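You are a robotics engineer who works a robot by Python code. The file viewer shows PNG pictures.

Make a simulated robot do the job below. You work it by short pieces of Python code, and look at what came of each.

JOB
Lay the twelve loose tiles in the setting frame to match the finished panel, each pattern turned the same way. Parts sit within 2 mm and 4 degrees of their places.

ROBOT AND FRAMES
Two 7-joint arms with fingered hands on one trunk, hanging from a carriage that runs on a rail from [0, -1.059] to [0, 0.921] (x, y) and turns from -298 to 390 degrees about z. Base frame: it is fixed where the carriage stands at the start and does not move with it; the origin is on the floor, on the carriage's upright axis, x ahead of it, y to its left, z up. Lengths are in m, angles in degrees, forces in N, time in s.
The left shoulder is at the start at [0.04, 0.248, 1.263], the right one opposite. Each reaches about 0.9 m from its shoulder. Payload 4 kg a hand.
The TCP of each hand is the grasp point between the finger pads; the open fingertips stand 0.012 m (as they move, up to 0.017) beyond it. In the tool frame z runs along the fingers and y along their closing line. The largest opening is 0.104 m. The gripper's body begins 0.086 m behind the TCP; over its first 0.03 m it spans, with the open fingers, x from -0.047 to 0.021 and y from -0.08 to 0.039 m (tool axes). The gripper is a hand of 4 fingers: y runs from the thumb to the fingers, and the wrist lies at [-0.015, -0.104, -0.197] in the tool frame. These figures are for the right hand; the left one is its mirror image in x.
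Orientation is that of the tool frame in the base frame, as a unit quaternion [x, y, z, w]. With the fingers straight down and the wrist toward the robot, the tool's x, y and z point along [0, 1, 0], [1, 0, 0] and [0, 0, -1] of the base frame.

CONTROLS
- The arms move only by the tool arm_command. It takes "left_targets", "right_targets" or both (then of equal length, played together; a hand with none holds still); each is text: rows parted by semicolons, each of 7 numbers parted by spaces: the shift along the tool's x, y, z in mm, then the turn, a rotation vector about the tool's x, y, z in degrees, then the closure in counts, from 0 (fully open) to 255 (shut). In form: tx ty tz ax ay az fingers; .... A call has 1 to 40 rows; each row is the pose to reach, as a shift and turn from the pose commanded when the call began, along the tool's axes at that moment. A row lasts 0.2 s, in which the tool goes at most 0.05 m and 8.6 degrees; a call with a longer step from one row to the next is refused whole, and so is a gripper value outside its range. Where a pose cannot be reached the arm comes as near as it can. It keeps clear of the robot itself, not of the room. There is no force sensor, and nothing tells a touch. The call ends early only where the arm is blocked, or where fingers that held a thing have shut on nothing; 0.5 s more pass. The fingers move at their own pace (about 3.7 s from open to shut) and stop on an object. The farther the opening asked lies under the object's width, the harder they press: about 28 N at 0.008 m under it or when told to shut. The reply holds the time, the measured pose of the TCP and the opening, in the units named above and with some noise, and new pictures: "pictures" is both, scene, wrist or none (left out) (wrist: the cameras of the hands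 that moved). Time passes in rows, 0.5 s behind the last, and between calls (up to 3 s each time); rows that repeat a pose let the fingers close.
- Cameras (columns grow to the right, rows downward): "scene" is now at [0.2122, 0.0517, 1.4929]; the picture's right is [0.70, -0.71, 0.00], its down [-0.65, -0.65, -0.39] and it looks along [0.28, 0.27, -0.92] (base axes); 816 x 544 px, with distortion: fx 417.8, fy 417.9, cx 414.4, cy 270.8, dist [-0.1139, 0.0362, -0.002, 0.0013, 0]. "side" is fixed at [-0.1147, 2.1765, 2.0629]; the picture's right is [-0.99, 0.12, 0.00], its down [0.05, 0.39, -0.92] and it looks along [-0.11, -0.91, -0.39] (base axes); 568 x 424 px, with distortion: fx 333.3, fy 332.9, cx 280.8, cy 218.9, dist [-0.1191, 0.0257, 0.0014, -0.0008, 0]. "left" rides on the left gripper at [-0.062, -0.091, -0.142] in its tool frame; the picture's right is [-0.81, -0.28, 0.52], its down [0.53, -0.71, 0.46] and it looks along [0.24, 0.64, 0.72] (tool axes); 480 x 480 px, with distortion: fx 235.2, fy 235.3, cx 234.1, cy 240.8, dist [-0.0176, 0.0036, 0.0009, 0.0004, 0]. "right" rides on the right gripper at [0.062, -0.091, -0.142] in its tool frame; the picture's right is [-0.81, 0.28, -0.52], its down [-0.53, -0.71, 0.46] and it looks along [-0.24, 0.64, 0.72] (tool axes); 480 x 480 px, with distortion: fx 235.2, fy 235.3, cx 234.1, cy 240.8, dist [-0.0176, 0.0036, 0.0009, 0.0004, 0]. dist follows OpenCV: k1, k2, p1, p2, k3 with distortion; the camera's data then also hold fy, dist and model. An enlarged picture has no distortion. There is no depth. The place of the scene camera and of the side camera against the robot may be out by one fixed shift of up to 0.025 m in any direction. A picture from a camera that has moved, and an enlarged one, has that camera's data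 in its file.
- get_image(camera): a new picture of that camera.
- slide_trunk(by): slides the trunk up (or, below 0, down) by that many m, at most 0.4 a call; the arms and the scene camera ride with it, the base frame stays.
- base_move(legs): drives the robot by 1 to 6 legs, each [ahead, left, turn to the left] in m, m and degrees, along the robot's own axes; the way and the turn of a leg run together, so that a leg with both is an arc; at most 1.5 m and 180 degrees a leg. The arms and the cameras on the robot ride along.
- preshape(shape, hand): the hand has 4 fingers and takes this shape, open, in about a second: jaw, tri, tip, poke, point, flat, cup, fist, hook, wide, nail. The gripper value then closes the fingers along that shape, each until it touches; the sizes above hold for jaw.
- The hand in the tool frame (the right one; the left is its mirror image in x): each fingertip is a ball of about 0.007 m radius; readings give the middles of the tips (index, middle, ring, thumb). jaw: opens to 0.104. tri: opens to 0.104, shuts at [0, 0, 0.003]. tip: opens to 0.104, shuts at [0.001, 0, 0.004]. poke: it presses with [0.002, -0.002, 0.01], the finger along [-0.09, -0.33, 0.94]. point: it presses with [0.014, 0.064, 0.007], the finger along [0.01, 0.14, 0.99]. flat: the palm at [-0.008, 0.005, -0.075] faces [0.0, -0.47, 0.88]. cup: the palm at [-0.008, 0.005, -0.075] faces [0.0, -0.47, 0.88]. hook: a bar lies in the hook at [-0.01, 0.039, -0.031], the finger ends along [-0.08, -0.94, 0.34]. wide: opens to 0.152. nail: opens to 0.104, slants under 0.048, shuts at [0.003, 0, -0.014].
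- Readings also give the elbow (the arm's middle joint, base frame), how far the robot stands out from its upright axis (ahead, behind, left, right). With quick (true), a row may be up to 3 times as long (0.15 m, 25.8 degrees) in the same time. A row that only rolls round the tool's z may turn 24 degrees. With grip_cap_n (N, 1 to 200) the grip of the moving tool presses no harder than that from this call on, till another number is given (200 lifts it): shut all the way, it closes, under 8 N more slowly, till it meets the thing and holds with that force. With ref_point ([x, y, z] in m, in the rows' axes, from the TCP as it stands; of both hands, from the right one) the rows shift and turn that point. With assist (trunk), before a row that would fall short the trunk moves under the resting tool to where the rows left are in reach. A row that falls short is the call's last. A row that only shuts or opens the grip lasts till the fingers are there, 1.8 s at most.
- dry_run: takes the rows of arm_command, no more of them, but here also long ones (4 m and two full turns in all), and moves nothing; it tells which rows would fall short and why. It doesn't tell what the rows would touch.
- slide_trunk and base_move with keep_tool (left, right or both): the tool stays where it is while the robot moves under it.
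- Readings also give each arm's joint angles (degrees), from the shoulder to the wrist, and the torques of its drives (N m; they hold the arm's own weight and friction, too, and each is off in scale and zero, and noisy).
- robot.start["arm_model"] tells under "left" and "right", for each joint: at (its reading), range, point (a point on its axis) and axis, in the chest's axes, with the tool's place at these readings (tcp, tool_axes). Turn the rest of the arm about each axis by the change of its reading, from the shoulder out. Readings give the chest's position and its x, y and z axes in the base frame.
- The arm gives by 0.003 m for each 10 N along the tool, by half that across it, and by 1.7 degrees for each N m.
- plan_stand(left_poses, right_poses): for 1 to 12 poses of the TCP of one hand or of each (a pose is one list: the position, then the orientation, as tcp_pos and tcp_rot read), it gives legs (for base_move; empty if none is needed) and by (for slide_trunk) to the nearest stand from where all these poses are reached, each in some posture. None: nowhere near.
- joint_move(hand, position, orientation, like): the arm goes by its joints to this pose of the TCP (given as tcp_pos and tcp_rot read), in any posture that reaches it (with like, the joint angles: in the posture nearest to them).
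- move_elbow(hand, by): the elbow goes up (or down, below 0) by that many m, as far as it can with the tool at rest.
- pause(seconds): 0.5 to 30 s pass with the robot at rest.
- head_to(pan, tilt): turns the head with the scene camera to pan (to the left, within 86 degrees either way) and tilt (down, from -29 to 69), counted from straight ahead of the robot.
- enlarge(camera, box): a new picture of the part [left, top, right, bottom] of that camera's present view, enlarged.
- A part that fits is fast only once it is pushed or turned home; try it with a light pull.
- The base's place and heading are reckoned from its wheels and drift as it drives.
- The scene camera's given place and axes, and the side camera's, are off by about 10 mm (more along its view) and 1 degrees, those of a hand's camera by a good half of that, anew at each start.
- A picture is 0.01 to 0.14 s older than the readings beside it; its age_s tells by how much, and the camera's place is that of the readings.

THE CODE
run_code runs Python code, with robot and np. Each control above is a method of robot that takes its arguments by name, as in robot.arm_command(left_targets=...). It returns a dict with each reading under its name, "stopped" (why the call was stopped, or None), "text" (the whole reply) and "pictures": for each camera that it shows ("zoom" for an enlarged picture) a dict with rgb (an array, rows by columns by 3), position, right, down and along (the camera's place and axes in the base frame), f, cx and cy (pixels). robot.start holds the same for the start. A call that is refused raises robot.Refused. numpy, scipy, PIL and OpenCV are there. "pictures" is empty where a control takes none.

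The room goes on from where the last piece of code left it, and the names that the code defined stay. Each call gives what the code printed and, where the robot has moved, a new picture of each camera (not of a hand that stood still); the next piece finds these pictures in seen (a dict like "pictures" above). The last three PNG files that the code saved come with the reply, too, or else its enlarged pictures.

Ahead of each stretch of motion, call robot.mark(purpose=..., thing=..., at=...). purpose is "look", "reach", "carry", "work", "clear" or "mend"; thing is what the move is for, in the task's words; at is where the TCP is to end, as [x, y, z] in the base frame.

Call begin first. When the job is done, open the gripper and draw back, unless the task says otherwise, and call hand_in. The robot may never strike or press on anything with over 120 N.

Request:
begin()

```text
The code runs in /workdir/runs/start0.
clock: 0.0
left_tcp_pos: [0.4329, 0.4849, 1.1478]
left_tcp_rot: [0.707, 0.708, 0.0, 0.001]
left_grip_width: 0.1037
left_shape: jaw
left_fingertips: [[-0.0063, 0.0575, 0.0036], [0.0116, 0.0592, 0.004], [0.0284, 0.0599, 0.0004], [0.0, -0.0583, 0.002]]
left_joint angles: [-11.1, 66.1, 40.2, 120.1, 71.3, -89.0, 13.4]
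left_joint torques: [6.38, 12.8, 8.24, 1.8, -0.23, 0.67, 0.14]
left_elbow: [0.0408, 0.5502, 1.149]
right_tcp_pos: [0.5786, 0.0467, 1.1477]
right_tcp_rot: [0.707, 0.707, 0.0, 0.0]
right_grip_width: 0.1037
right_shape: jaw
right_fingertips: [[0.006, 0.0581, 0.0033], [-0.0118, 0.0592, 0.003], [-0.0275, 0.0591, 0.0002], [0.001, -0.0585, 0.0028]]
right_joint angles: [92.2, 13.9, -80.2, 89.7, -123.6, 90.1, -107.3]
right_joint torques: [19.63, 1.13, 10.71, -2.22, -0.58, -0.12, -0.15]
right_elbow: [0.3617, -0.2992, 1.2813]
trunk travel left (down, up): [-0.545, 0.218]
robot x, y, heading: [-0.0009, -0.0003, 0.2]
stands out: [0.655, 0.094, 0.624, 0.364]
chest position: [0.0005, -0.0001, 1.2629]
chest axes: [[1.0, 0.0, 0.0], [0.0, 1.0, 0.0], [0.0, 0.0, 1.0]]
head pan, tilt: [44.8, 67.2]
at 0 s; pictures: scene, right, left, side
```

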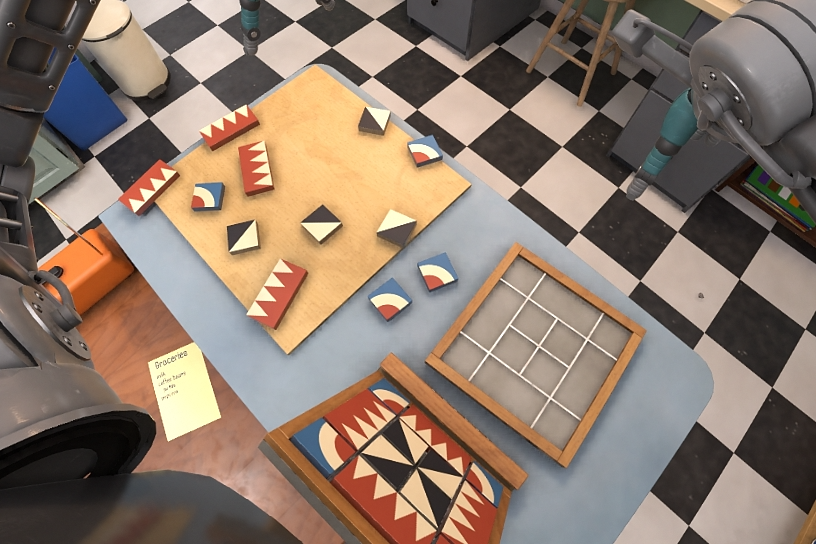

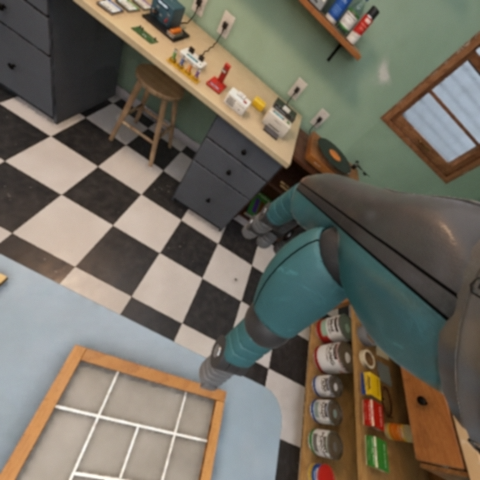

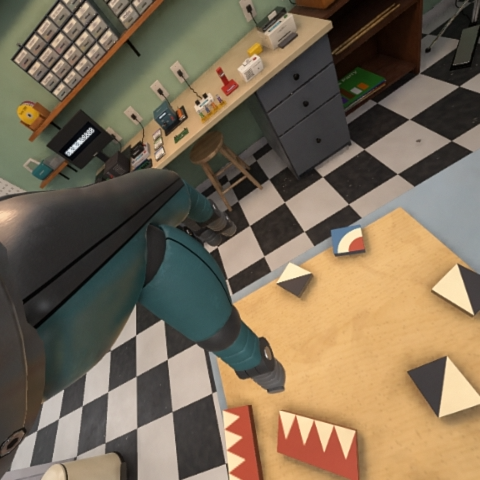

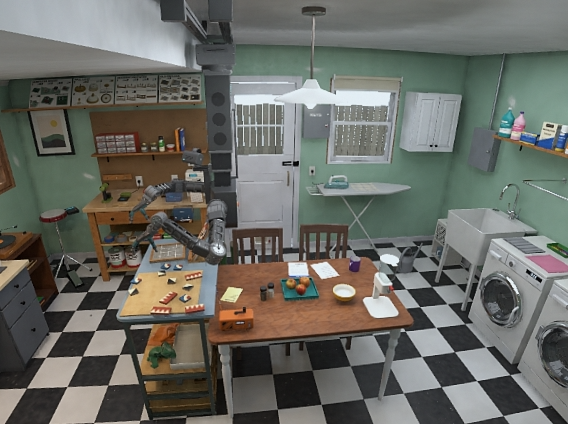

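```python
s=robot.start
print(s.keys())
for k,v in s.items():
    if k not in('pictures','text'): print(k,v)
for c,p in s['pictures'].items():
    print(c,{k:(v if k!='rgb' else v.shape) for k,v in p.items()})
import os
print(os.listdir('.'))
r=robot.enlarge(camera='scene',box=[250,340,540,544])
print(r['text'])
r=robot.enlarge(camera='scene',box=[410,230,660,480])
r=robot.enlarge(camera='side',box=[105,200,245,340])
print({k:(v if k!='rgb' else v.shape) for k,v in r['pictures']['zoom'].items()})
```

```text
dict_keys(['stopped', 'text', 'clock', 'left_tcp_pos', 'left_tcp_rot', 'left_grip_width', 'left_shape', 'left_fingertips', 'left_joint angles', 'left_joint torques', 'left_elbow', 'right_tcp_pos', 'right_tcp_rot', 'right_grip_width', 'right_shape', 'right_fingertips', 'right_joint angles', 'right_joint torques', 'right_elbow', 'trunk travel left (down, up)', 'robot x, y, heading', 'stands out', 'chest position', 'chest axes', 'head pan, tilt', 'pictures', 'arm_model'])
stopped None
clock 0.0
left_tcp_pos [0.4329, 0.4849, 1.1478]
left_tcp_rot [0.707, 0.708, 0.0, 0.001]
left_grip_width 0.1037
left_shape jaw
left_fingertips [[-0.0063, 0.0575, 0.0036], [0.0116, 0.0592, 0.004], [0.0284, 0.0599, 0.0004], [0.0, -0.0583, 0.002]]
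left_joint angles [-11.1, 66.1, 40.2, 120.1, 71.3, -89.0, 13.4]
left_joint torques [6.38, 12.8, 8.24, 1.8, -0.23, 0.67, 0.14]
left_elbow [0.0408, 0.5502, 1.149]
right_tcp_pos [0.5786, 0.0467, 1.1477]
right_tcp_rot [0.707, 0.707, 0.0, 0.0]
right_grip_width 0.1037
right_shape jaw
right_fingertips [[0.006, 0.0581, 0.0033], [-0.0118, 0.0592, 0.003], [-0.0275, 0.0591, 0.0002], [0.001, -0.0585, 0.0028]]
right_joint angles [92.2, 13.9, -80.2, 89.7, -123.6, 90.1, -107.3]
right_joint torques [19.63, 1.13, 10.71, -2.22, -0.58, -0.12, -0.15]
right_elbow [0.3617, -0.2992, 1.2813]
trunk travel left (down, up) [-0.545, 0.218]
robot x, y, heading [-0.0009, -0.0003, 0.2]
stands out [0.655, 0.094, 0.624, 0.364]
chest position [0.0005, -0.0001, 1.2629]
chest axes [[1.0, 0.0, 0.0], [0.0, 1.0, 0.0], [0.0, 0.0, 1.0]]
head pan, tilt [44.8, 67.2]
arm_model {'left': {'at': [-11.15, 66.12, 40.19, 120.05, 71.26, -89.05, 13.39], 'range': [[-66.0, 170.0], [-23.0, 147.0], [-147.0, 147.0], [2.0, 144.0], [-164.0, 164.0], [-115.0, 115.0], [-172.0, 172.0]], 'point': [[0.04, 0.1765, 0.0], [0.04, 0.2483, 0.0], [0.0324, 0.3373, -0.0386], [0.0412, 0.553, -0.1156], [0.1409, 0.5553, -0.0552], [0.3289, 0.4999, 0.0816], [0.362, 0.4999, 0.0377]], 'axis': [[0.0, -1.0, 0.0], [0.9811, 0.0, -0.1934], [0.0783, -0.9144, 0.3972], [0.498, -0.3093, -0.8101], [-0.7867, 0.2318, -0.5721], [-0.1854, -0.9727, -0.1392], [-0.6018, 0.0004, 0.7986]], 'slides': [False, False, False, False, False, False, False], 'tcp': [0.4334, 0.4848, -0.1157], 'tool_axes': [[0.0004, 1.0, -0.0002], [1.0, -0.0004, 0.0], [0.0, -0.0002, -1.0]]}, 'right': {'at': [92.19, 13.9, -80.15, 89.67, -123.65, 90.12, -107.25], 'range': [[-66.0, 170.0], [-23.0, 147.0], [-147.0, 147.0], [2.0, 144.0], [-164.0, 164.0], [-115.0, 115.0], [-172.0, 172.0]], 'point': [[0.04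, -0.1765, 0.0], [0.04, -0.2483, 0.0], [0.1344, -0.2717, 0.0036], [0.3618, -0.2968, 0.0176], [0.4181, -0.197, 0.039], [0.4745, 0.0313, 0.082], [0.5076, 0.0313, 0.0381]], 'axis': [[0.0, -1.0, 0.0], [0.0383, 0.0, -0.9993], [0.97, -0.2403, 0.0372], [-0.0788, -0.166, 0.983], [0.2357, 0.955, 0.1802], [-0.7627, 0.2967, -0.5747], [0.6018, 0.0, -0.7987]], 'slides': [False, False, False, False, False, False, False], 'tcp': [0.5789, 0.0463, -0.1152], 'tool_axes': [[0.0001, 1.0, 0.0], [1.0, -0.0001, -0.0001], [-0.0001, 0.0, -1.0]]}}
scene {'position': array([0.2122, 0.0517, 1.4929]), 'right': array([ 0.7047, -0.7095,  0.    ]), 'down': array([-0.654 , -0.6496, -0.3877]), 'along': array([ 0.2751,  0.2732, -0.9218]), 'f': 417.8, 'cx': 414.4, 'cy': 270.8, 'fy': 417.9, 'dist': array([-0.1139,  0.0362, -0.002 ,  0.0013,  0.    ]), 'model': 'radial', 'age_s': 0.049, 'rgb': (544, 816, 3)}
right {'position': array([0.4881, 0.1076, 1.289 ]), 'right': array([ 0.2734, -0.8102,  0.5185]), 'down': array([-0.7132, -0.5324, -0.4561]), 'along': array([ 0.6455, -0.2451, -0.7234]), 'f': 235.2, 'cx': 234.1, 'cy': 240.8, 'fy': 235.3, 'dist': array([-0.0176,  0.0036,  0.0009,  0.0004,  0.    ]), 'model': 'radial', 'age_s': 0.031, 'rgb': (480, 480, 3)}
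left {'position': array([0.342 , 0.4222, 1.2904]), 'right': array([-0.2747, -0.81  , -0.5182]), 'down': array([-0.7124,  0.5333, -0.4561]), 'along': array([ 0.6458,  0.2438, -0.7235]), 'f': 235.2, 'cx': 234.1, 'cy': 240.8, 'fy': 235.3, 'dist': array([-0.0176,  0.0036,  0.0009,  0.0004,  0.    ]), 'model': 'radial', 'age_s': 0.032, 'rgb': (480, 480, 3)}
side {'position': array([-0.1147,  2.1765,  2.0629]), 'right': array([-0.9922,  0.1246,  0.    ]), 'down': array([ 0.0485,  0.3861, -0.9212]), 'along': array([-0.1148, -0.914 , -0.3891]), 'f': 333.3, 'cx': 280.8, 'cy': 218.9, 'fy': 332.9, 'dist': array([-0.1191,  0.0257,  0.0014, -0.0008,  0.    ]), 'model': 'radial', 'age_s': 0.033, 'rgb': (424, 568, 3)}
['now.json', '.link', '.new', '.mark', '.shown', 'printed.txt', 'pics']
2.43 times; it has an f, cx and cy of its own
{'position': array([-0.1147,  2.1765,  2.0629]), 'right': array([-0.9922,  0.1246,  0.    ]), 'down': array([ 0.0485,  0.3861, -0.9212]), 'along': array([-0.1148, -0.914 , -0.3891]), 'f': 957.8, 'cx': 600.0, 'cy': 56.5, 'age_s': 0.033, 'rgb': (421, 568, 3)}
at 0 s; pictures: 002_zoom.png, 003_zoom.png, 004_zoom.png
```

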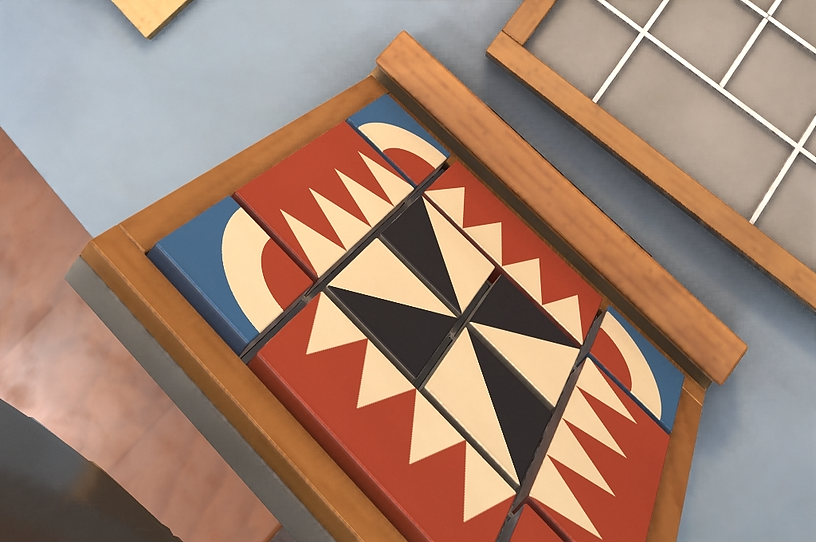

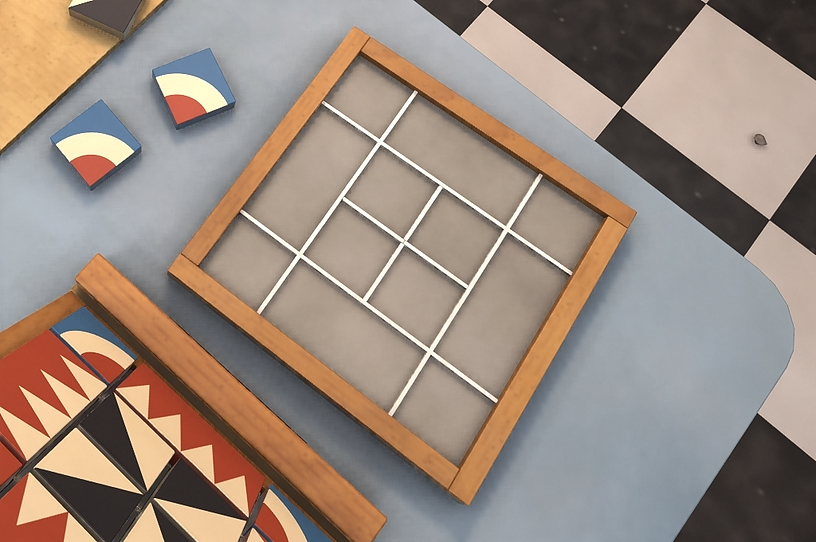

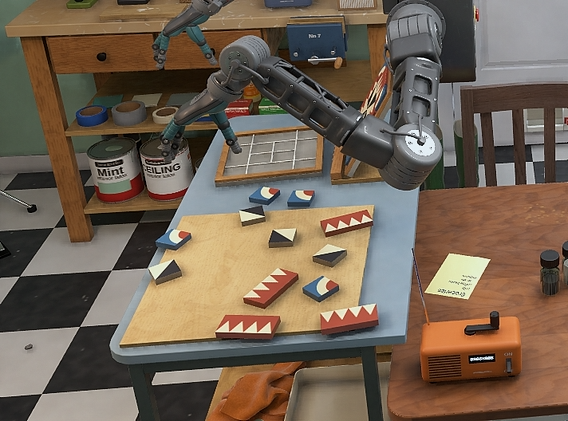

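```python
import cv2
from PIL import Image
from scipy.spatial.transform import Rotation as Rot
from scipy.optimize import least_squares
def zoom(cam,box):
    return robot.enlarge(camera=cam,box=[int(b) for b in box])['pictures']['zoom']
z1=zoom('side',[150,220,215,270])
z2=zoom('side',[125,255,210,325])
z3=zoom('scene',[100,60,480,360])
```

```text
at 0 s; pictures: 005_zoom.png, 006_zoom.png, 007_zoom.png
```

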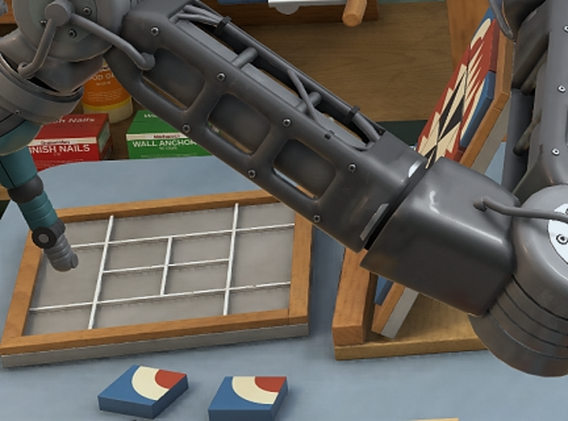

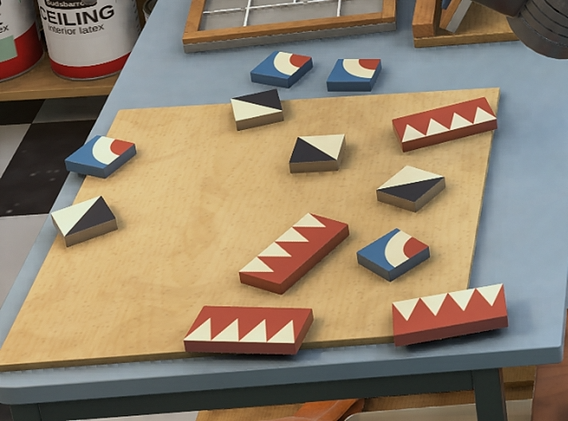

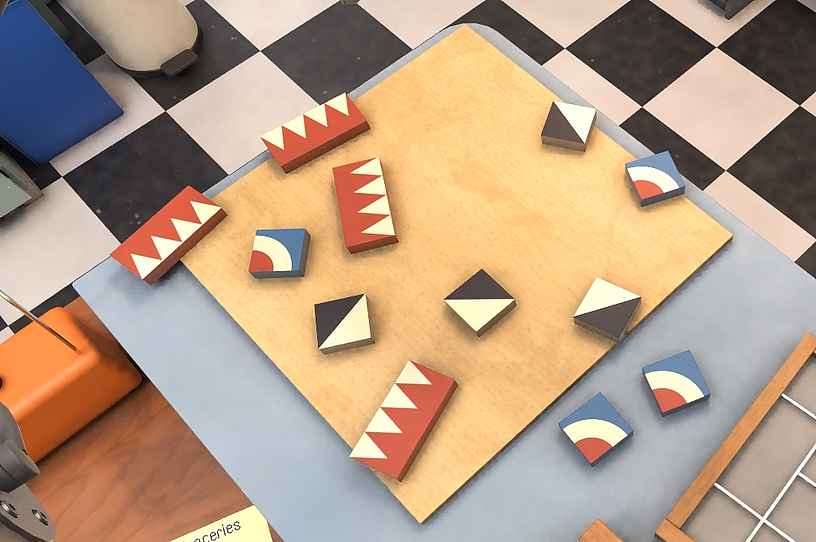

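```python
def Rc(p): return np.array([p['right'],p['down'],p['along']],float).T
def Kof(p): return np.array([[p['f'],0,p['cx']],[0,p.get('fy',p['f']),p['cy']],[0,0,1.]])
def norm_pts(p,uv):
    uv=np.asarray(uv,float).reshape(-1,1,2)
    d=np.array(p.get('dist',np.zeros(5)),float)
    return cv2.undistortPointsIter(uv,Kof(p),d,None,None,(3,50,1e-10)).reshape(-1,2) if hasattr(cv2,'undistortPointsIter') else cv2.undistortPoints(uv,Kof(p),d).reshape(-1,2)
def rays(p,uv):
    n=norm_pts(p,uv); d=np.c_[n,np.ones(len(n))]@Rc(p).T
    return d/np.linalg.norm(d,axis=1,keepdims=True)
def onz(p,uv,z):
    d=rays(p,uv); o=np.array(p['position']); t=(z-o[2])/d[:,2]
    return o+d*t[:,None]
def proj(p,P):
    P=np.asarray(P,float).reshape(-1,3); q=(P-p['position'])@Rc(p)
    x=q[:,0]/q[:,2]; y=q[:,1]/q[:,2]
    if 'dist' in p:
        k1,k2,p1,p2,k3=p['dist']; r2=x*x+y*y; a=1+k1*r2+k2*r2**2+k3*r2**3
        x,y=x*a+2*p1*x*y+p2*(r2+2*x*x), y*a+p1*(r2+2*y*y)+2*p2*x*y
    return np.c_[p['f']*x+p['cx'],p.get('fy',p['f'])*y+p['cy']]
def tri(obs):
    A=np.zeros((3,3));b=np.zeros(3);L=[]
    for p,uv in obs:
        d=rays(p,uv)[0];o=np.array(p['position']);M=np.eye(3)-np.outer(d,d);A+=M;b+=M@o;L.append((M,o))
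    X=np.linalg.solve(A,b)
    return X,[round(float(np.linalg.norm(M@(X-o))),4) for M,o in L]
np.set_printoptions(precision=4,suppress=True,linewidth=160)
P0=s['pictures']
print('frame far-left corner',tri([(P0['scene'],(517,243)),(P0['right'],(77,346))]))
print('frame far-right corner',tri([(P0['scene'],(647,331)),(P0['right'],(226,391))]))
print('board corner',tri([(P0['scene'],(471,183)),(P0['left'],(399,207))]))
zl1=zoom('left',[260,190,420,350])
zl2=zoom('left',[210,320,370,480])
zr1=zoom('right',[0,240,240,480])
```

```text
frame far-left corner (array([0.5256, 0.133 , 0.9266]), [0.0082, 0.0082])
frame far-right corner (array([ 0.5487, -0.084 ,  0.9304]), [0.0022, 0.0022])
board corner (array([0.5574, 0.2689, 0.9091]), [0.0075, 0.0075])
at 0 s; pictures: 008_zoom.png, 009_zoom.png, 010_zoom.png
```

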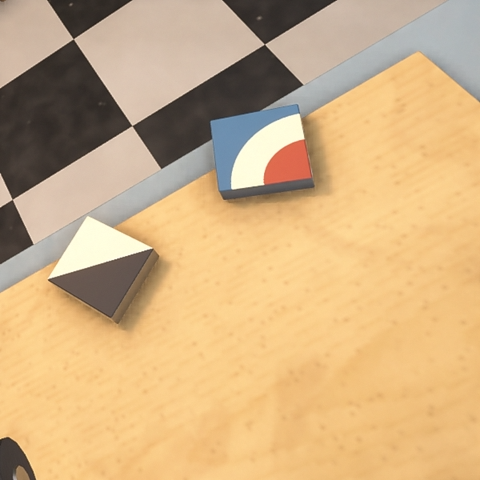

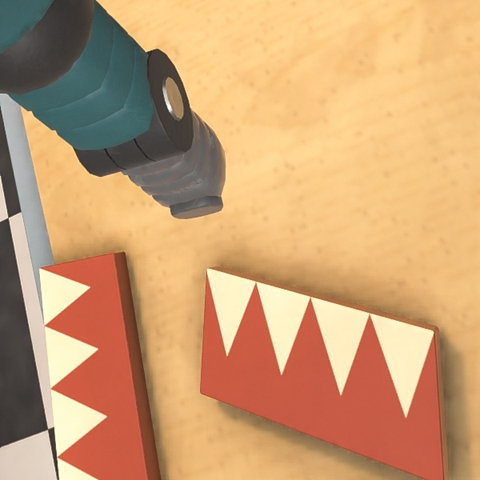

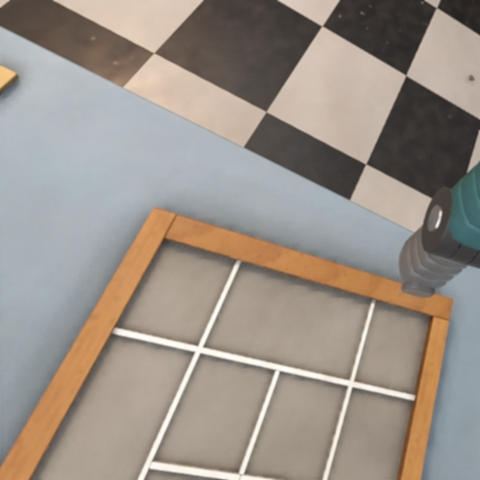

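```python
import time
for i in range(3):
    t=time.time()
    r=robot.get_image(camera='left'); p=r['pictures']['left']; print(p['position'],p['right'],p['along'],time.time()-t)
print(r.keys()); print(r['text'])
for b in ([400,230,536,321],[500,230,636,321]):
    t=time.time(); z=zoom('scene',b); print({k:(v if k!='rgb' else v.shape) for k,v in z.items()},time.time()-t)
z=zoom('scene',[415,310,551,401])
```

```text
[0.342  0.4222 1.2904] [-0.2747 -0.81   -0.5182] [ 0.6458  0.2438 -0.7235] 0.7302742004394531
[0.342  0.4222 1.2904] [-0.2747 -0.81   -0.5182] [ 0.6458  0.2438 -0.7235] 0.5469188690185547
[0.342  0.4222 1.2904] [-0.2747 -0.81   -0.5182] [ 0.6458  0.2438 -0.7235] 0.3452131748199463
dict_keys(['stopped', 'text', 'taken', 'pictures'])
taken
{'position': array([0.2122, 0.0517, 1.4929]), 'right': array([ 0.7047, -0.7095,  0.    ]), 'down': array([-0.654 , -0.6496, -0.3877]), 'along': array([ 0.2751,  0.2732, -0.9218]), 'f': 2463.4, 'cx': 88.4, 'cy': 242.2, 'age_s': 0.049, 'rgb': (542, 816, 3)} 0.7056894302368164
{'position': array([0.2122, 0.0517, 1.4929]), 'right': array([ 0.7047, -0.7095,  0.    ]), 'down': array([-0.654 , -0.6496, -0.3877]), 'along': array([ 0.2751,  0.2732, -0.9218]), 'f': 2390.4, 'cx': -491.9, 'cy': 241.5, 'age_s': 0.049, 'rgb': (542, 816, 3)} 0.7634215354919434
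at 0 s; pictures: 014_zoom.png, 015_zoom.png, 016_zoom.png
```

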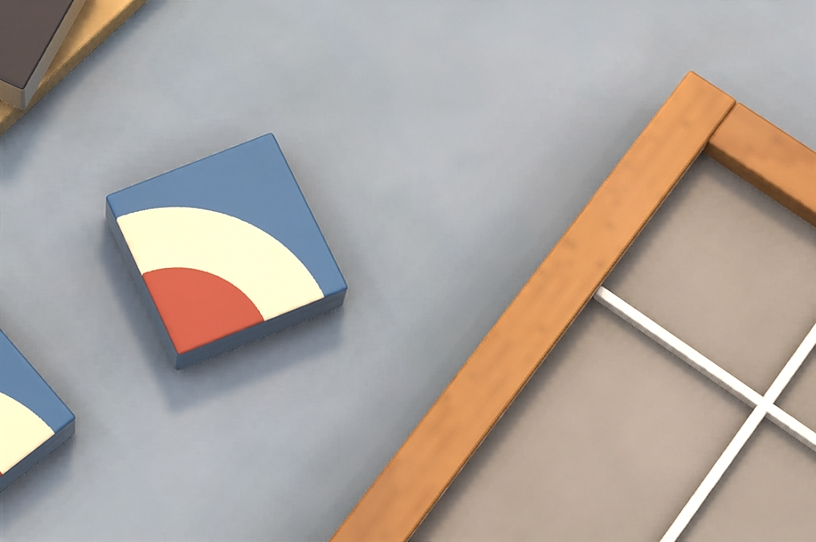

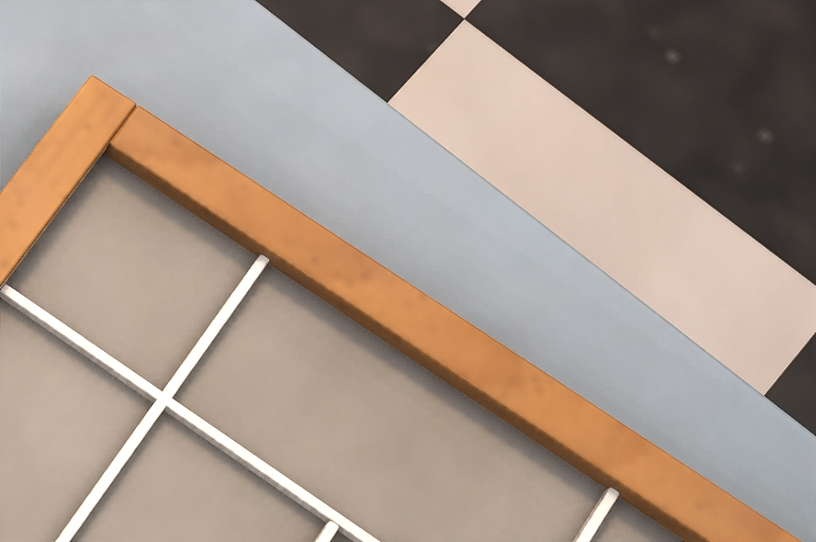

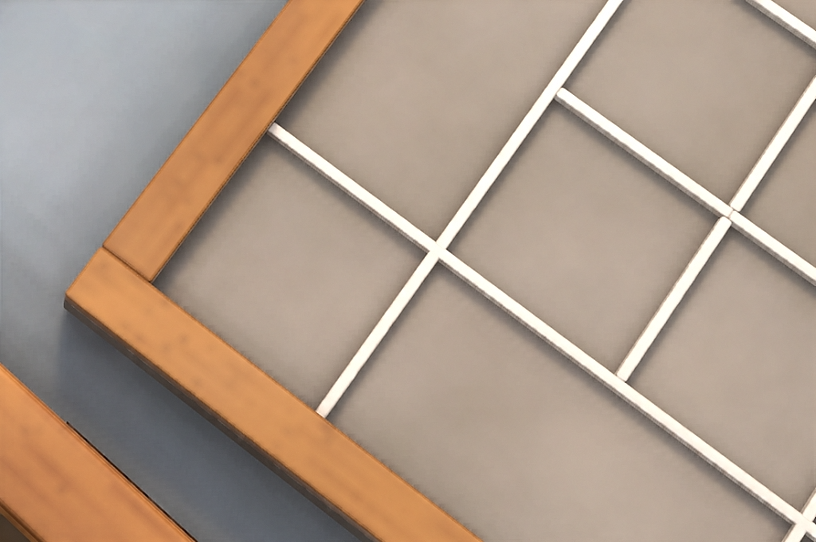

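```python
SZ={'scene':(816,544),'left':(480,480),'right':(480,480),'side':(568,424)}
F0={'scene':417.8,'left':235.2,'right':235.2,'side':333.3}
def mosaic(cam,k=3,box=None):
    W,H=SZ[cam]; w,h=W/k,H/k
    if box is None: box=[0,0,W,H]
    box=[max(0,box[0]),max(0,box[1]),min(W,box[2]),min(H,box[3])]
    def st(a,b,w,M):
        if b-a<=w: c=min(max((a+b-w)/2,0),M-w); return [c]
        n=int(np.ceil((b-a-w)/(w*0.85)))+1
        return np.linspace(a,b-w,n)
    Z=[zoom(cam,[x,y,x+w,y+h]) for y in st(box[1],box[3],h,H) for x in st(box[0],box[2],w,W)]
    f=F0[cam]*k
    x0=min(-z['cx']/z['f'] for z in Z); x1=max((z['rgb'].shape[1]-1-z['cx'])/z['f'] for z in Z)
    y0=min(-z['cy']/z['f'] for z in Z); y1=max((z['rgb'].shape[0]-1-z['cy'])/z['f'] for z in Z)
    cx,cy=-x0*f,-y0*f; Wo,Ho=int((x1-x0)*f)+1,int((y1-y0)*f)+1
    acc=np.zeros((Ho,Wo,3),np.float32); ws=np.zeros((Ho,Wo),np.float32)
    for z in Z:
        a=f/z['f']; M=np.array([[a,0,cx-a*z['cx']],[0,a,cy-a*z['cy']]])
        hh,ww=z['rgb'].shape[:2]
        wt=np.minimum.outer(np.minimum(np.arange(hh),np.arange(hh)[::-1]),np.minimum(np.arange(ww),np.arange(ww)[::-1])).astype(np.float32)
        wt=np.clip(wt-1,0,60)
        im=cv2.warpAffine(z['rgb'].astype(np.float32),M,(Wo,Ho),flags=cv2.INTER_CUBIC,borderMode=cv2.BORDER_REPLICATE); w_=cv2.warpAffine(wt,M,(Wo,Ho))
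        acc+=im*w_[...,None]; ws+=w_
    out=np.clip(acc/np.maximum(ws,1e-6)[...,None],0,255).astype(np.uint8)
    p={k_:Z[0][k_] for k_ in('position','right','down','along')}; p.update(f=f,cx=cx,cy=cy,rgb=out,cam=cam)
    return p
def save(img,name,maxw=1600):
    if isinstance(img,dict): img=img['rgb']
    m=max(img.shape[:2])
    if m>maxw: img=cv2.resize(img,None,fx=maxw/m,fy=maxw/m,interpolation=cv2.INTER_AREA)
    Image.fromarray(img).save(name)
def ortho(p,z,xr,yr,res):
    # picture: up = +x, left = +y
    xs=np.arange(xr[1],xr[0],-res); ys=np.arange(yr[1],yr[0],-res)
    X,Y=np.meshgrid(xs,ys,indexing='ij'); P=np.c_[X.ravel(),Y.ravel(),np.full(X.size,z)]
    uv=proj(p,P); uv[((P-p['position'])@p['along'])<0.01]=-10
    uv=uv.reshape(len(xs),len(ys),2).astype(np.float32)
    return cv2.remap(p['rgb'],uv[...,0],uv[...,1],cv2.INTER_CUBIC)
t=time.time()
M0={c:mosaic(c,k) for c,k in(('scene',3),('left',3),('right',4))}
print(time.time()-t)
save(np.hstack([ortho(M0[c],0,(0,2.5),(-1,2.5),0.005) for c in M0]),'floor.png',2100)
save(M0['left'],'l.png',1200); save(M0['scene'],'s.png')
```

```text
37.97536087036133
at 0 s; pictures: l.png, s.png
```

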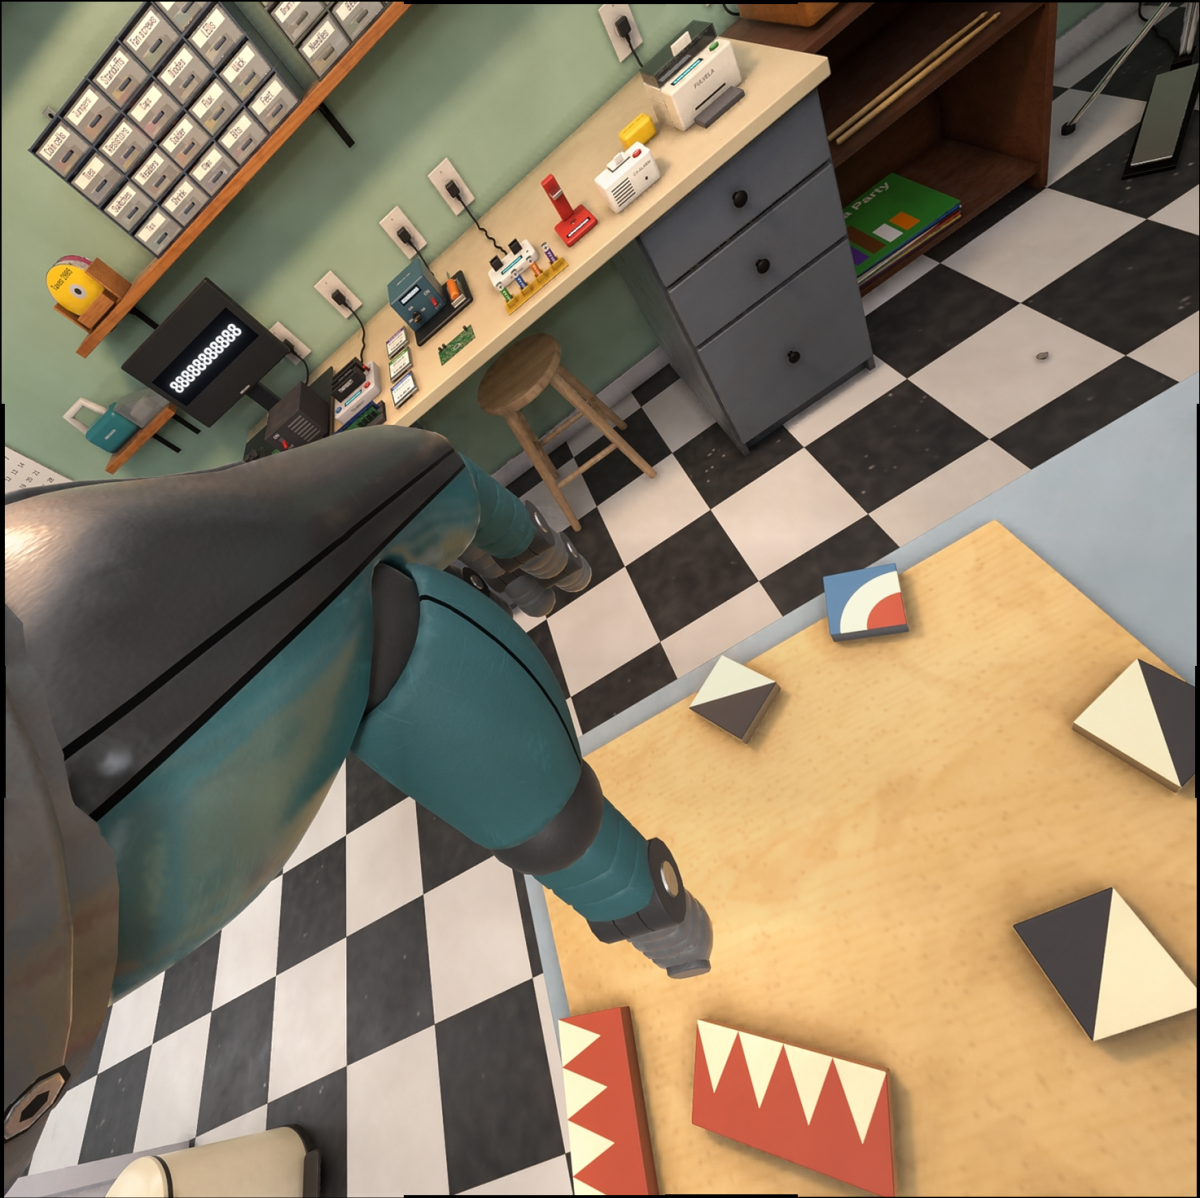

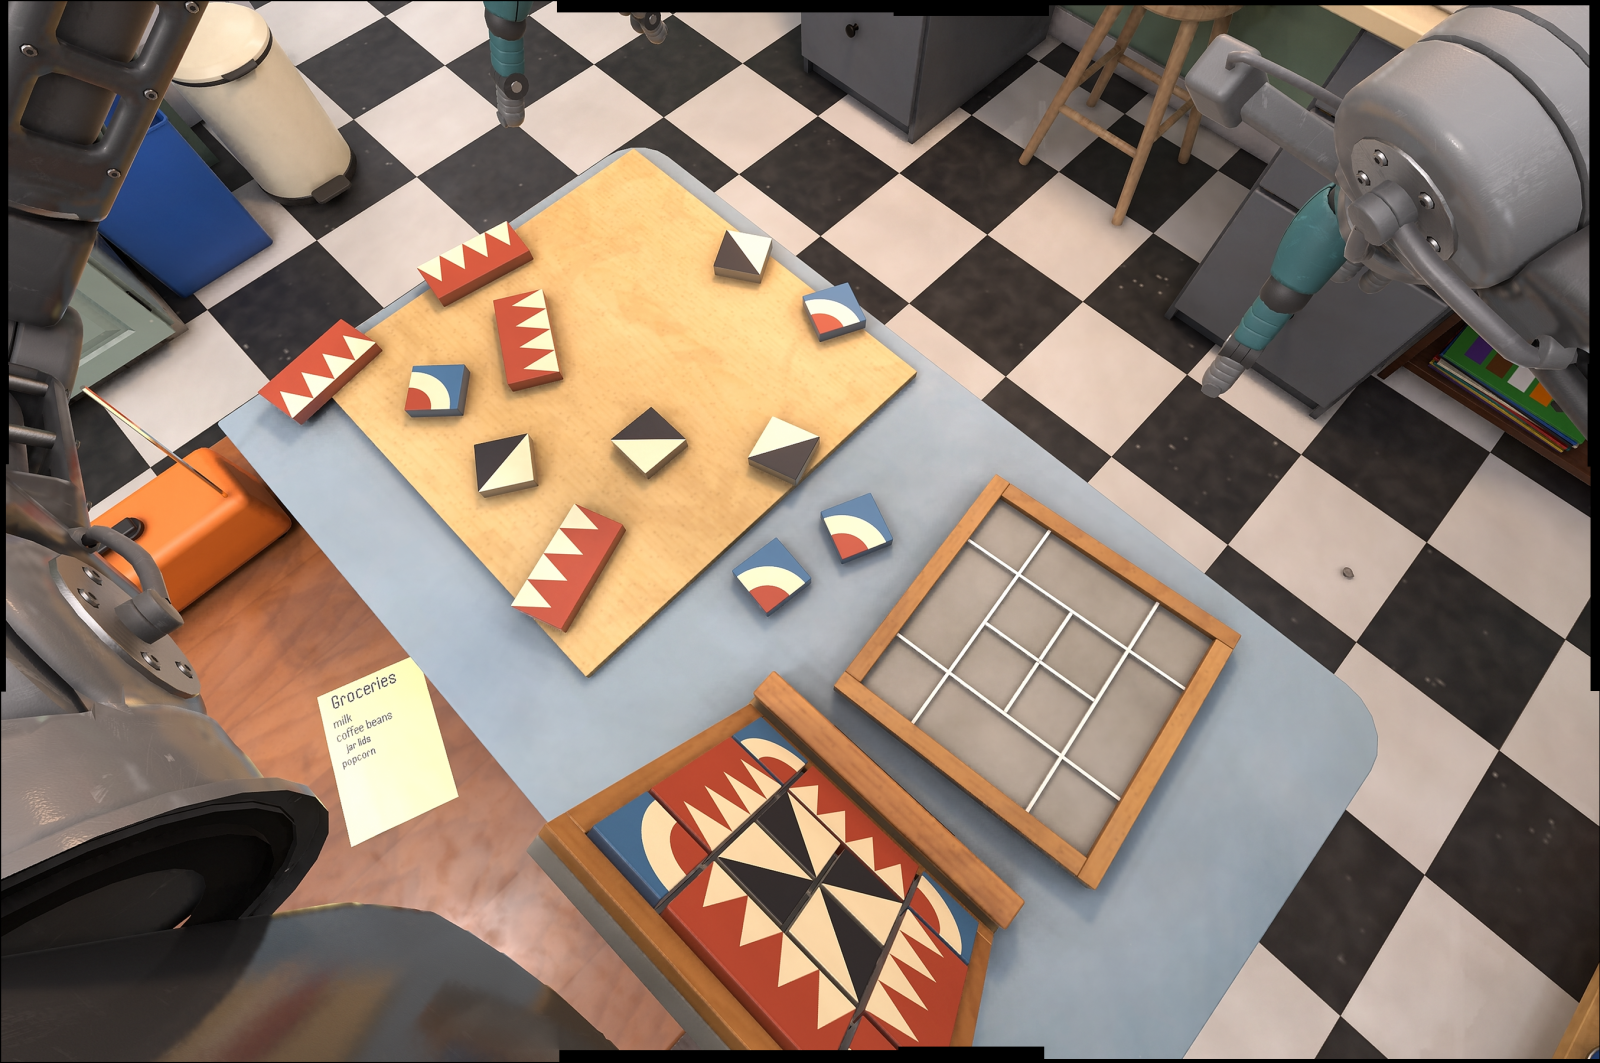

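View /workdir/runs/start0/floor.png

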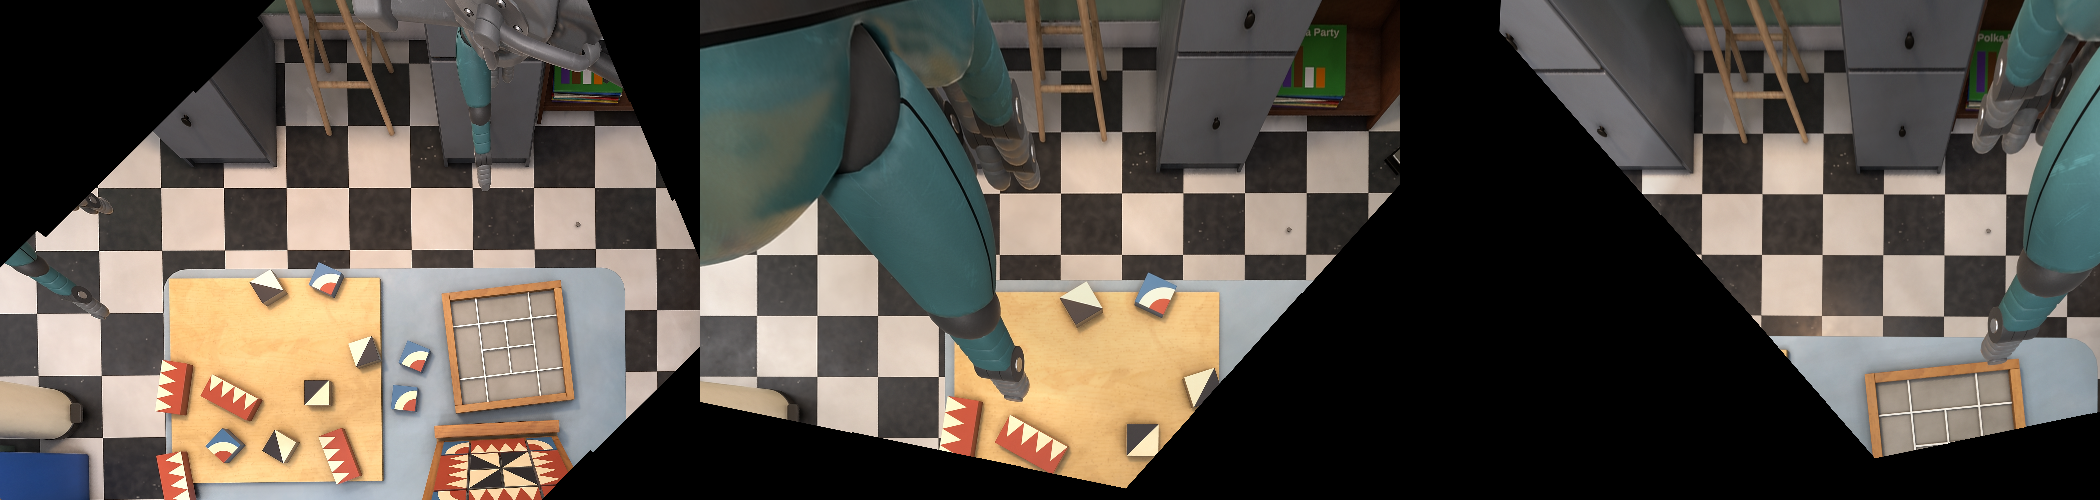

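```python
def xcorners(p,sig=None):
    g=cv2.cvtColor(p['rgb'],cv2.COLOR_RGB2GRAY).astype(np.float32)
    sc=max(1.,p['f']/400) if sig is None else sig
    b=cv2.GaussianBlur(g,(0,0),1.3*sc)
    xx=cv2.Sobel(b,-1,2,0,ksize=3);yy=cv2.Sobel(b,-1,0,2,ksize=3);xy=cv2.Sobel(b,-1,1,1,ksize=3)
    S=np.sqrt(np.maximum(xy*xy-xx*yy,0))*sc*sc
    mx=cv2.dilate(S,np.ones((9,9)))
    ys,xs=np.nonzero((S==mx)&(S>25))
    m=int(6*sc); ok=(xs>m)&(ys>m)&(xs<g.shape[1]-m)&(ys<g.shape[0]-m)
    pts=np.c_[xs,ys][ok].astype(np.float32)
    if len(pts)==0: return np.zeros((0,2))
    w=int(round(3.5*sc)); b2=cv2.GaussianBlur(g,(0,0),0.8)
    pts=cv2.cornerSubPix(b2,pts.reshape(-1,1,2),(w,w),(-1,-1),(3,40,0.001)).reshape(-1,2)
    a=np.arange(48)*2*np.pi/48; out=[]
    for q in pts:
        good=True
        for rad in(3*sc,5*sc):
            mx_=(q[0]+rad*np.cos(a)).astype(np.float32)[None];my_=(q[1]+rad*np.sin(a)).astype(np.float32)[None]
            v=cv2.remap(b2,mx_,my_,cv2.INTER_LINEAR)[0]
            c=v.max()-v.min(); sg=v>(v.max()+v.min())/2
            if c<60 or (sg!=np.roll(sg,1)).sum()!=4 or np.abs(v-np.roll(v,24)).mean()>0.07*c or v.min()>0.55*v.max(): good=False
        if good and all(np.hypot(*(q-o))>3 for o in out): out.append(q)
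    return np.array(out,float).reshape(-1,2)
for c in M0:
    uv=xcorners(M0[c]); print(c,len(uv)); P=onz(M0[c],uv,0); print(np.round(P[np.lexsort((P[:,1],np.round(P[:,0]/.3))),:2],3).tolist())
```

```text
scene 30
[[-0.301, 1.663], [0.314, 1.988], [0.645, -0.784], [0.624, 1.994], [0.622, 2.31], [0.951, -0.782], [0.934, 2.316], [0.932, 2.634], [1.257, -0.78], [1.256, -0.476], [1.255, -0.17], [1.254, 0.136], [1.253, 0.444], [1.252, 0.754], [1.251, 1.065], [1.25, 1.377], [1.249, 1.691], [1.248, 2.006], [1.564, -0.778], [1.564, -0.473], [1.563, -0.167], [1.563, 0.14], [1.563, 0.448], [1.562, 0.758], [1.562, 1.069], [1.562, 1.383], [1.562, 1.697], [1.872, -0.471], [2.185, 0.456], [2.186, 0.767]]
left 26
[[0.618, 1.309], [0.618, 1.612], [0.619, 1.915], [0.619, 2.217], [0.923, 1.612], [0.923, 1.915], [0.924, 2.217], [0.924, 2.519], [0.924, 2.819], [0.924, 3.119], [1.229, -0.529], [1.229, -0.221], [1.229, 0.086], [1.229, 0.393], [1.228, 0.699], [1.228, 1.915], [1.537, -0.84], [1.537, -0.531], [1.536, -0.222], [1.536, 0.085], [1.535, 0.392], [1.535, 0.698], [1.845, -0.532], [2.156, -1.152], [2.15, 0.39], [2.148, 0.696]]
right 21
[[0.968, -1.903], [0.916, -0.832], [0.92, -0.218], [0.922, 0.088], [0.923, 0.392], [0.925, 0.695], [1.224, -0.526], [1.225, -0.22], [1.226, 0.086], [1.227, 0.39], [1.228, 0.693], [1.229, 0.994], [1.53, -0.529], [1.53, -0.222], [1.531, 0.083], [1.531, 0.387], [1.532, 0.69], [1.532, 0.991], [2.138, 0.382], [2.137, 0.684], [4.49, 1.787]]
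at 0 s; pictures: none, as the robot has not moved
```

```python
def corr(p,c):
    R=Rc(p); U,_,Vt=np.linalg.svd(R); R=U@Vt
    q=dict(p); R2=R@Rot.from_rotvec(c[:3]).as_matrix()
    q['position']=np.array(p['position'])+R@c[3:6]; q['right'],q['down'],q['along']=R2.T
    return q
FL=np.array([0.305,0.008,0.086,0.])
def floorpt(ij,FL):
    c,s_=np.cos(FL[3]),np.sin(FL[3]); q=ij*FL[0]
    return np.c_[c*q[:,0]-s_*q[:,1]+FL[1],s_*q[:,0]+c*q[:,1]+FL[2],np.zeros(len(q))]
def floorobs(p,c=np.zeros(6),tol=0.12):
    uv=xcorners(p)
    if len(uv)==0: return uv,uv
    q=corr(p,c); P=onz(q,uv,0); ij=np.round((P[:,:2]-FL[1:3])/FL[0])
    ok=(np.linalg.norm(floorpt(ij,FL)-P,axis=1)<tol)&(np.linalg.norm(P[:,:2]-q['position'][:2],axis=1)<3.2)&(rays(q,uv)[:,2]<0)
    return uv[ok],ij[ok]
FO={c:floorobs(M0[c]) for c in M0}
cams=['scene','left','right']
def res(x):
    r=[]
    for i,c in enumerate(cams):
        cc=x[4+6*i:10+6*i]; uv,ij=FO[c]
        r.append((proj(corr(M0[c],cc),floorpt(ij,x[:4]))-uv).ravel()/0.3)
        k=1 if c=='scene' else .55
        r.append(cc[:3]/np.radians(.7*k)); r.append(cc[3:]/(0.015 if c=='scene' else .004))
    return np.concatenate(r)
o=least_squares(res,np.r_[FL,np.zeros(18)],loss='soft_l1',x_scale=0.01)
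for i,c in enumerate(cams):
    uv,ij=FO[c]; e=np.linalg.norm(proj(corr(M0[c],o.x[4+6*i:10+6*i]),floorpt(ij,o.x[:4]))-uv,axis=1); FO[c]=(uv[e<1.5],ij[e<1.5])
o=least_squares(res,o.x,x_scale=0.01)
print(o.x[:4]); FL=o.x[:4].copy(); CC={}
for i,c in enumerate(cams):
    CC[c]=o.x[4+6*i:10+6*i]; uv,ij=FO[c]; q=corr(M0[c],CC[c])
    print(c,np.degrees(CC[c][:3]),CC[c][3:],q['position']-M0[c]['position'],np.round(np.linalg.norm(proj(q,floorpt(ij,FL))-uv,axis=1),2))
C0={c:corr(P0[c],CC[c]) for c in cams}
print('frame far-left corner',tri([(C0['scene'],(517,243)),(C0['right'],(77,346))]))
print('frame far-right corner',tri([(C0['scene'],(647,331)),(C0['right'],(226,391))]))
print('board corner',tri([(C0['scene'],(471,183)),(C0['left'],(399,207))]))
S6=mosaic('scene',6,[100,60,670,544]); L6=mosaic('left',6,[200,190,480,480]); R6=mosaic('right',6,[0,330,240,480])
save(ortho(corr(S6,CC['scene']),0.92,(0.12,0.62),(-0.17,0.72),0.0005),'o.png',1800)
```

```text
[ 0.3054  0.0056  0.1006 -0.0016]
scene [-0.7064  0.4373  0.584 ] [-0.0021  0.0136 -0.0037] [-0.0114 -0.0084 -0.0018] [0.07 0.04 0.1  0.07 0.09 0.11 0.13 0.14 0.02 0.1  0.12 0.05 0.12 0.07 0.3  0.03 0.13 0.11 0.11 0.04 0.17 0.08 0.08 0.05 0.11 0.04 0.12 0.14 0.1  0.13]
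left [-0.2043 -0.1894  0.1571] [-0.0028  0.      0.0046] [ 0.0037  0.0034 -0.0019] [0.09 0.14 0.09 0.04 0.04 0.03 0.08 0.09 0.11 0.09 0.06 0.04 0.08 0.06 0.03 0.03 0.07 0.04 0.07 0.09 0.09 0.1  0.09 0.07 0.04 0.09]
right [ 0.4114 -0.4733  0.0609] [ 0.0022  0.0029 -0.0022] [-0.0029 -0.0028  0.0014] [0.18 0.05 0.05 0.11 0.07 0.03 0.12 0.22 0.11 0.12 0.1  0.19 0.08 0.12 0.08 0.08 0.1  0.32 0.13]
frame far-left corner (array([0.5301, 0.1281, 0.8841]), [0.0001, 0.0001])
frame far-right corner (array([ 0.5583, -0.1129,  0.879 ]), [0.0005, 0.0005])
board corner (array([0.5725, 0.2622, 0.8697]), [0.0006, 0.0006])
at 0 s; pictures: o.png
```

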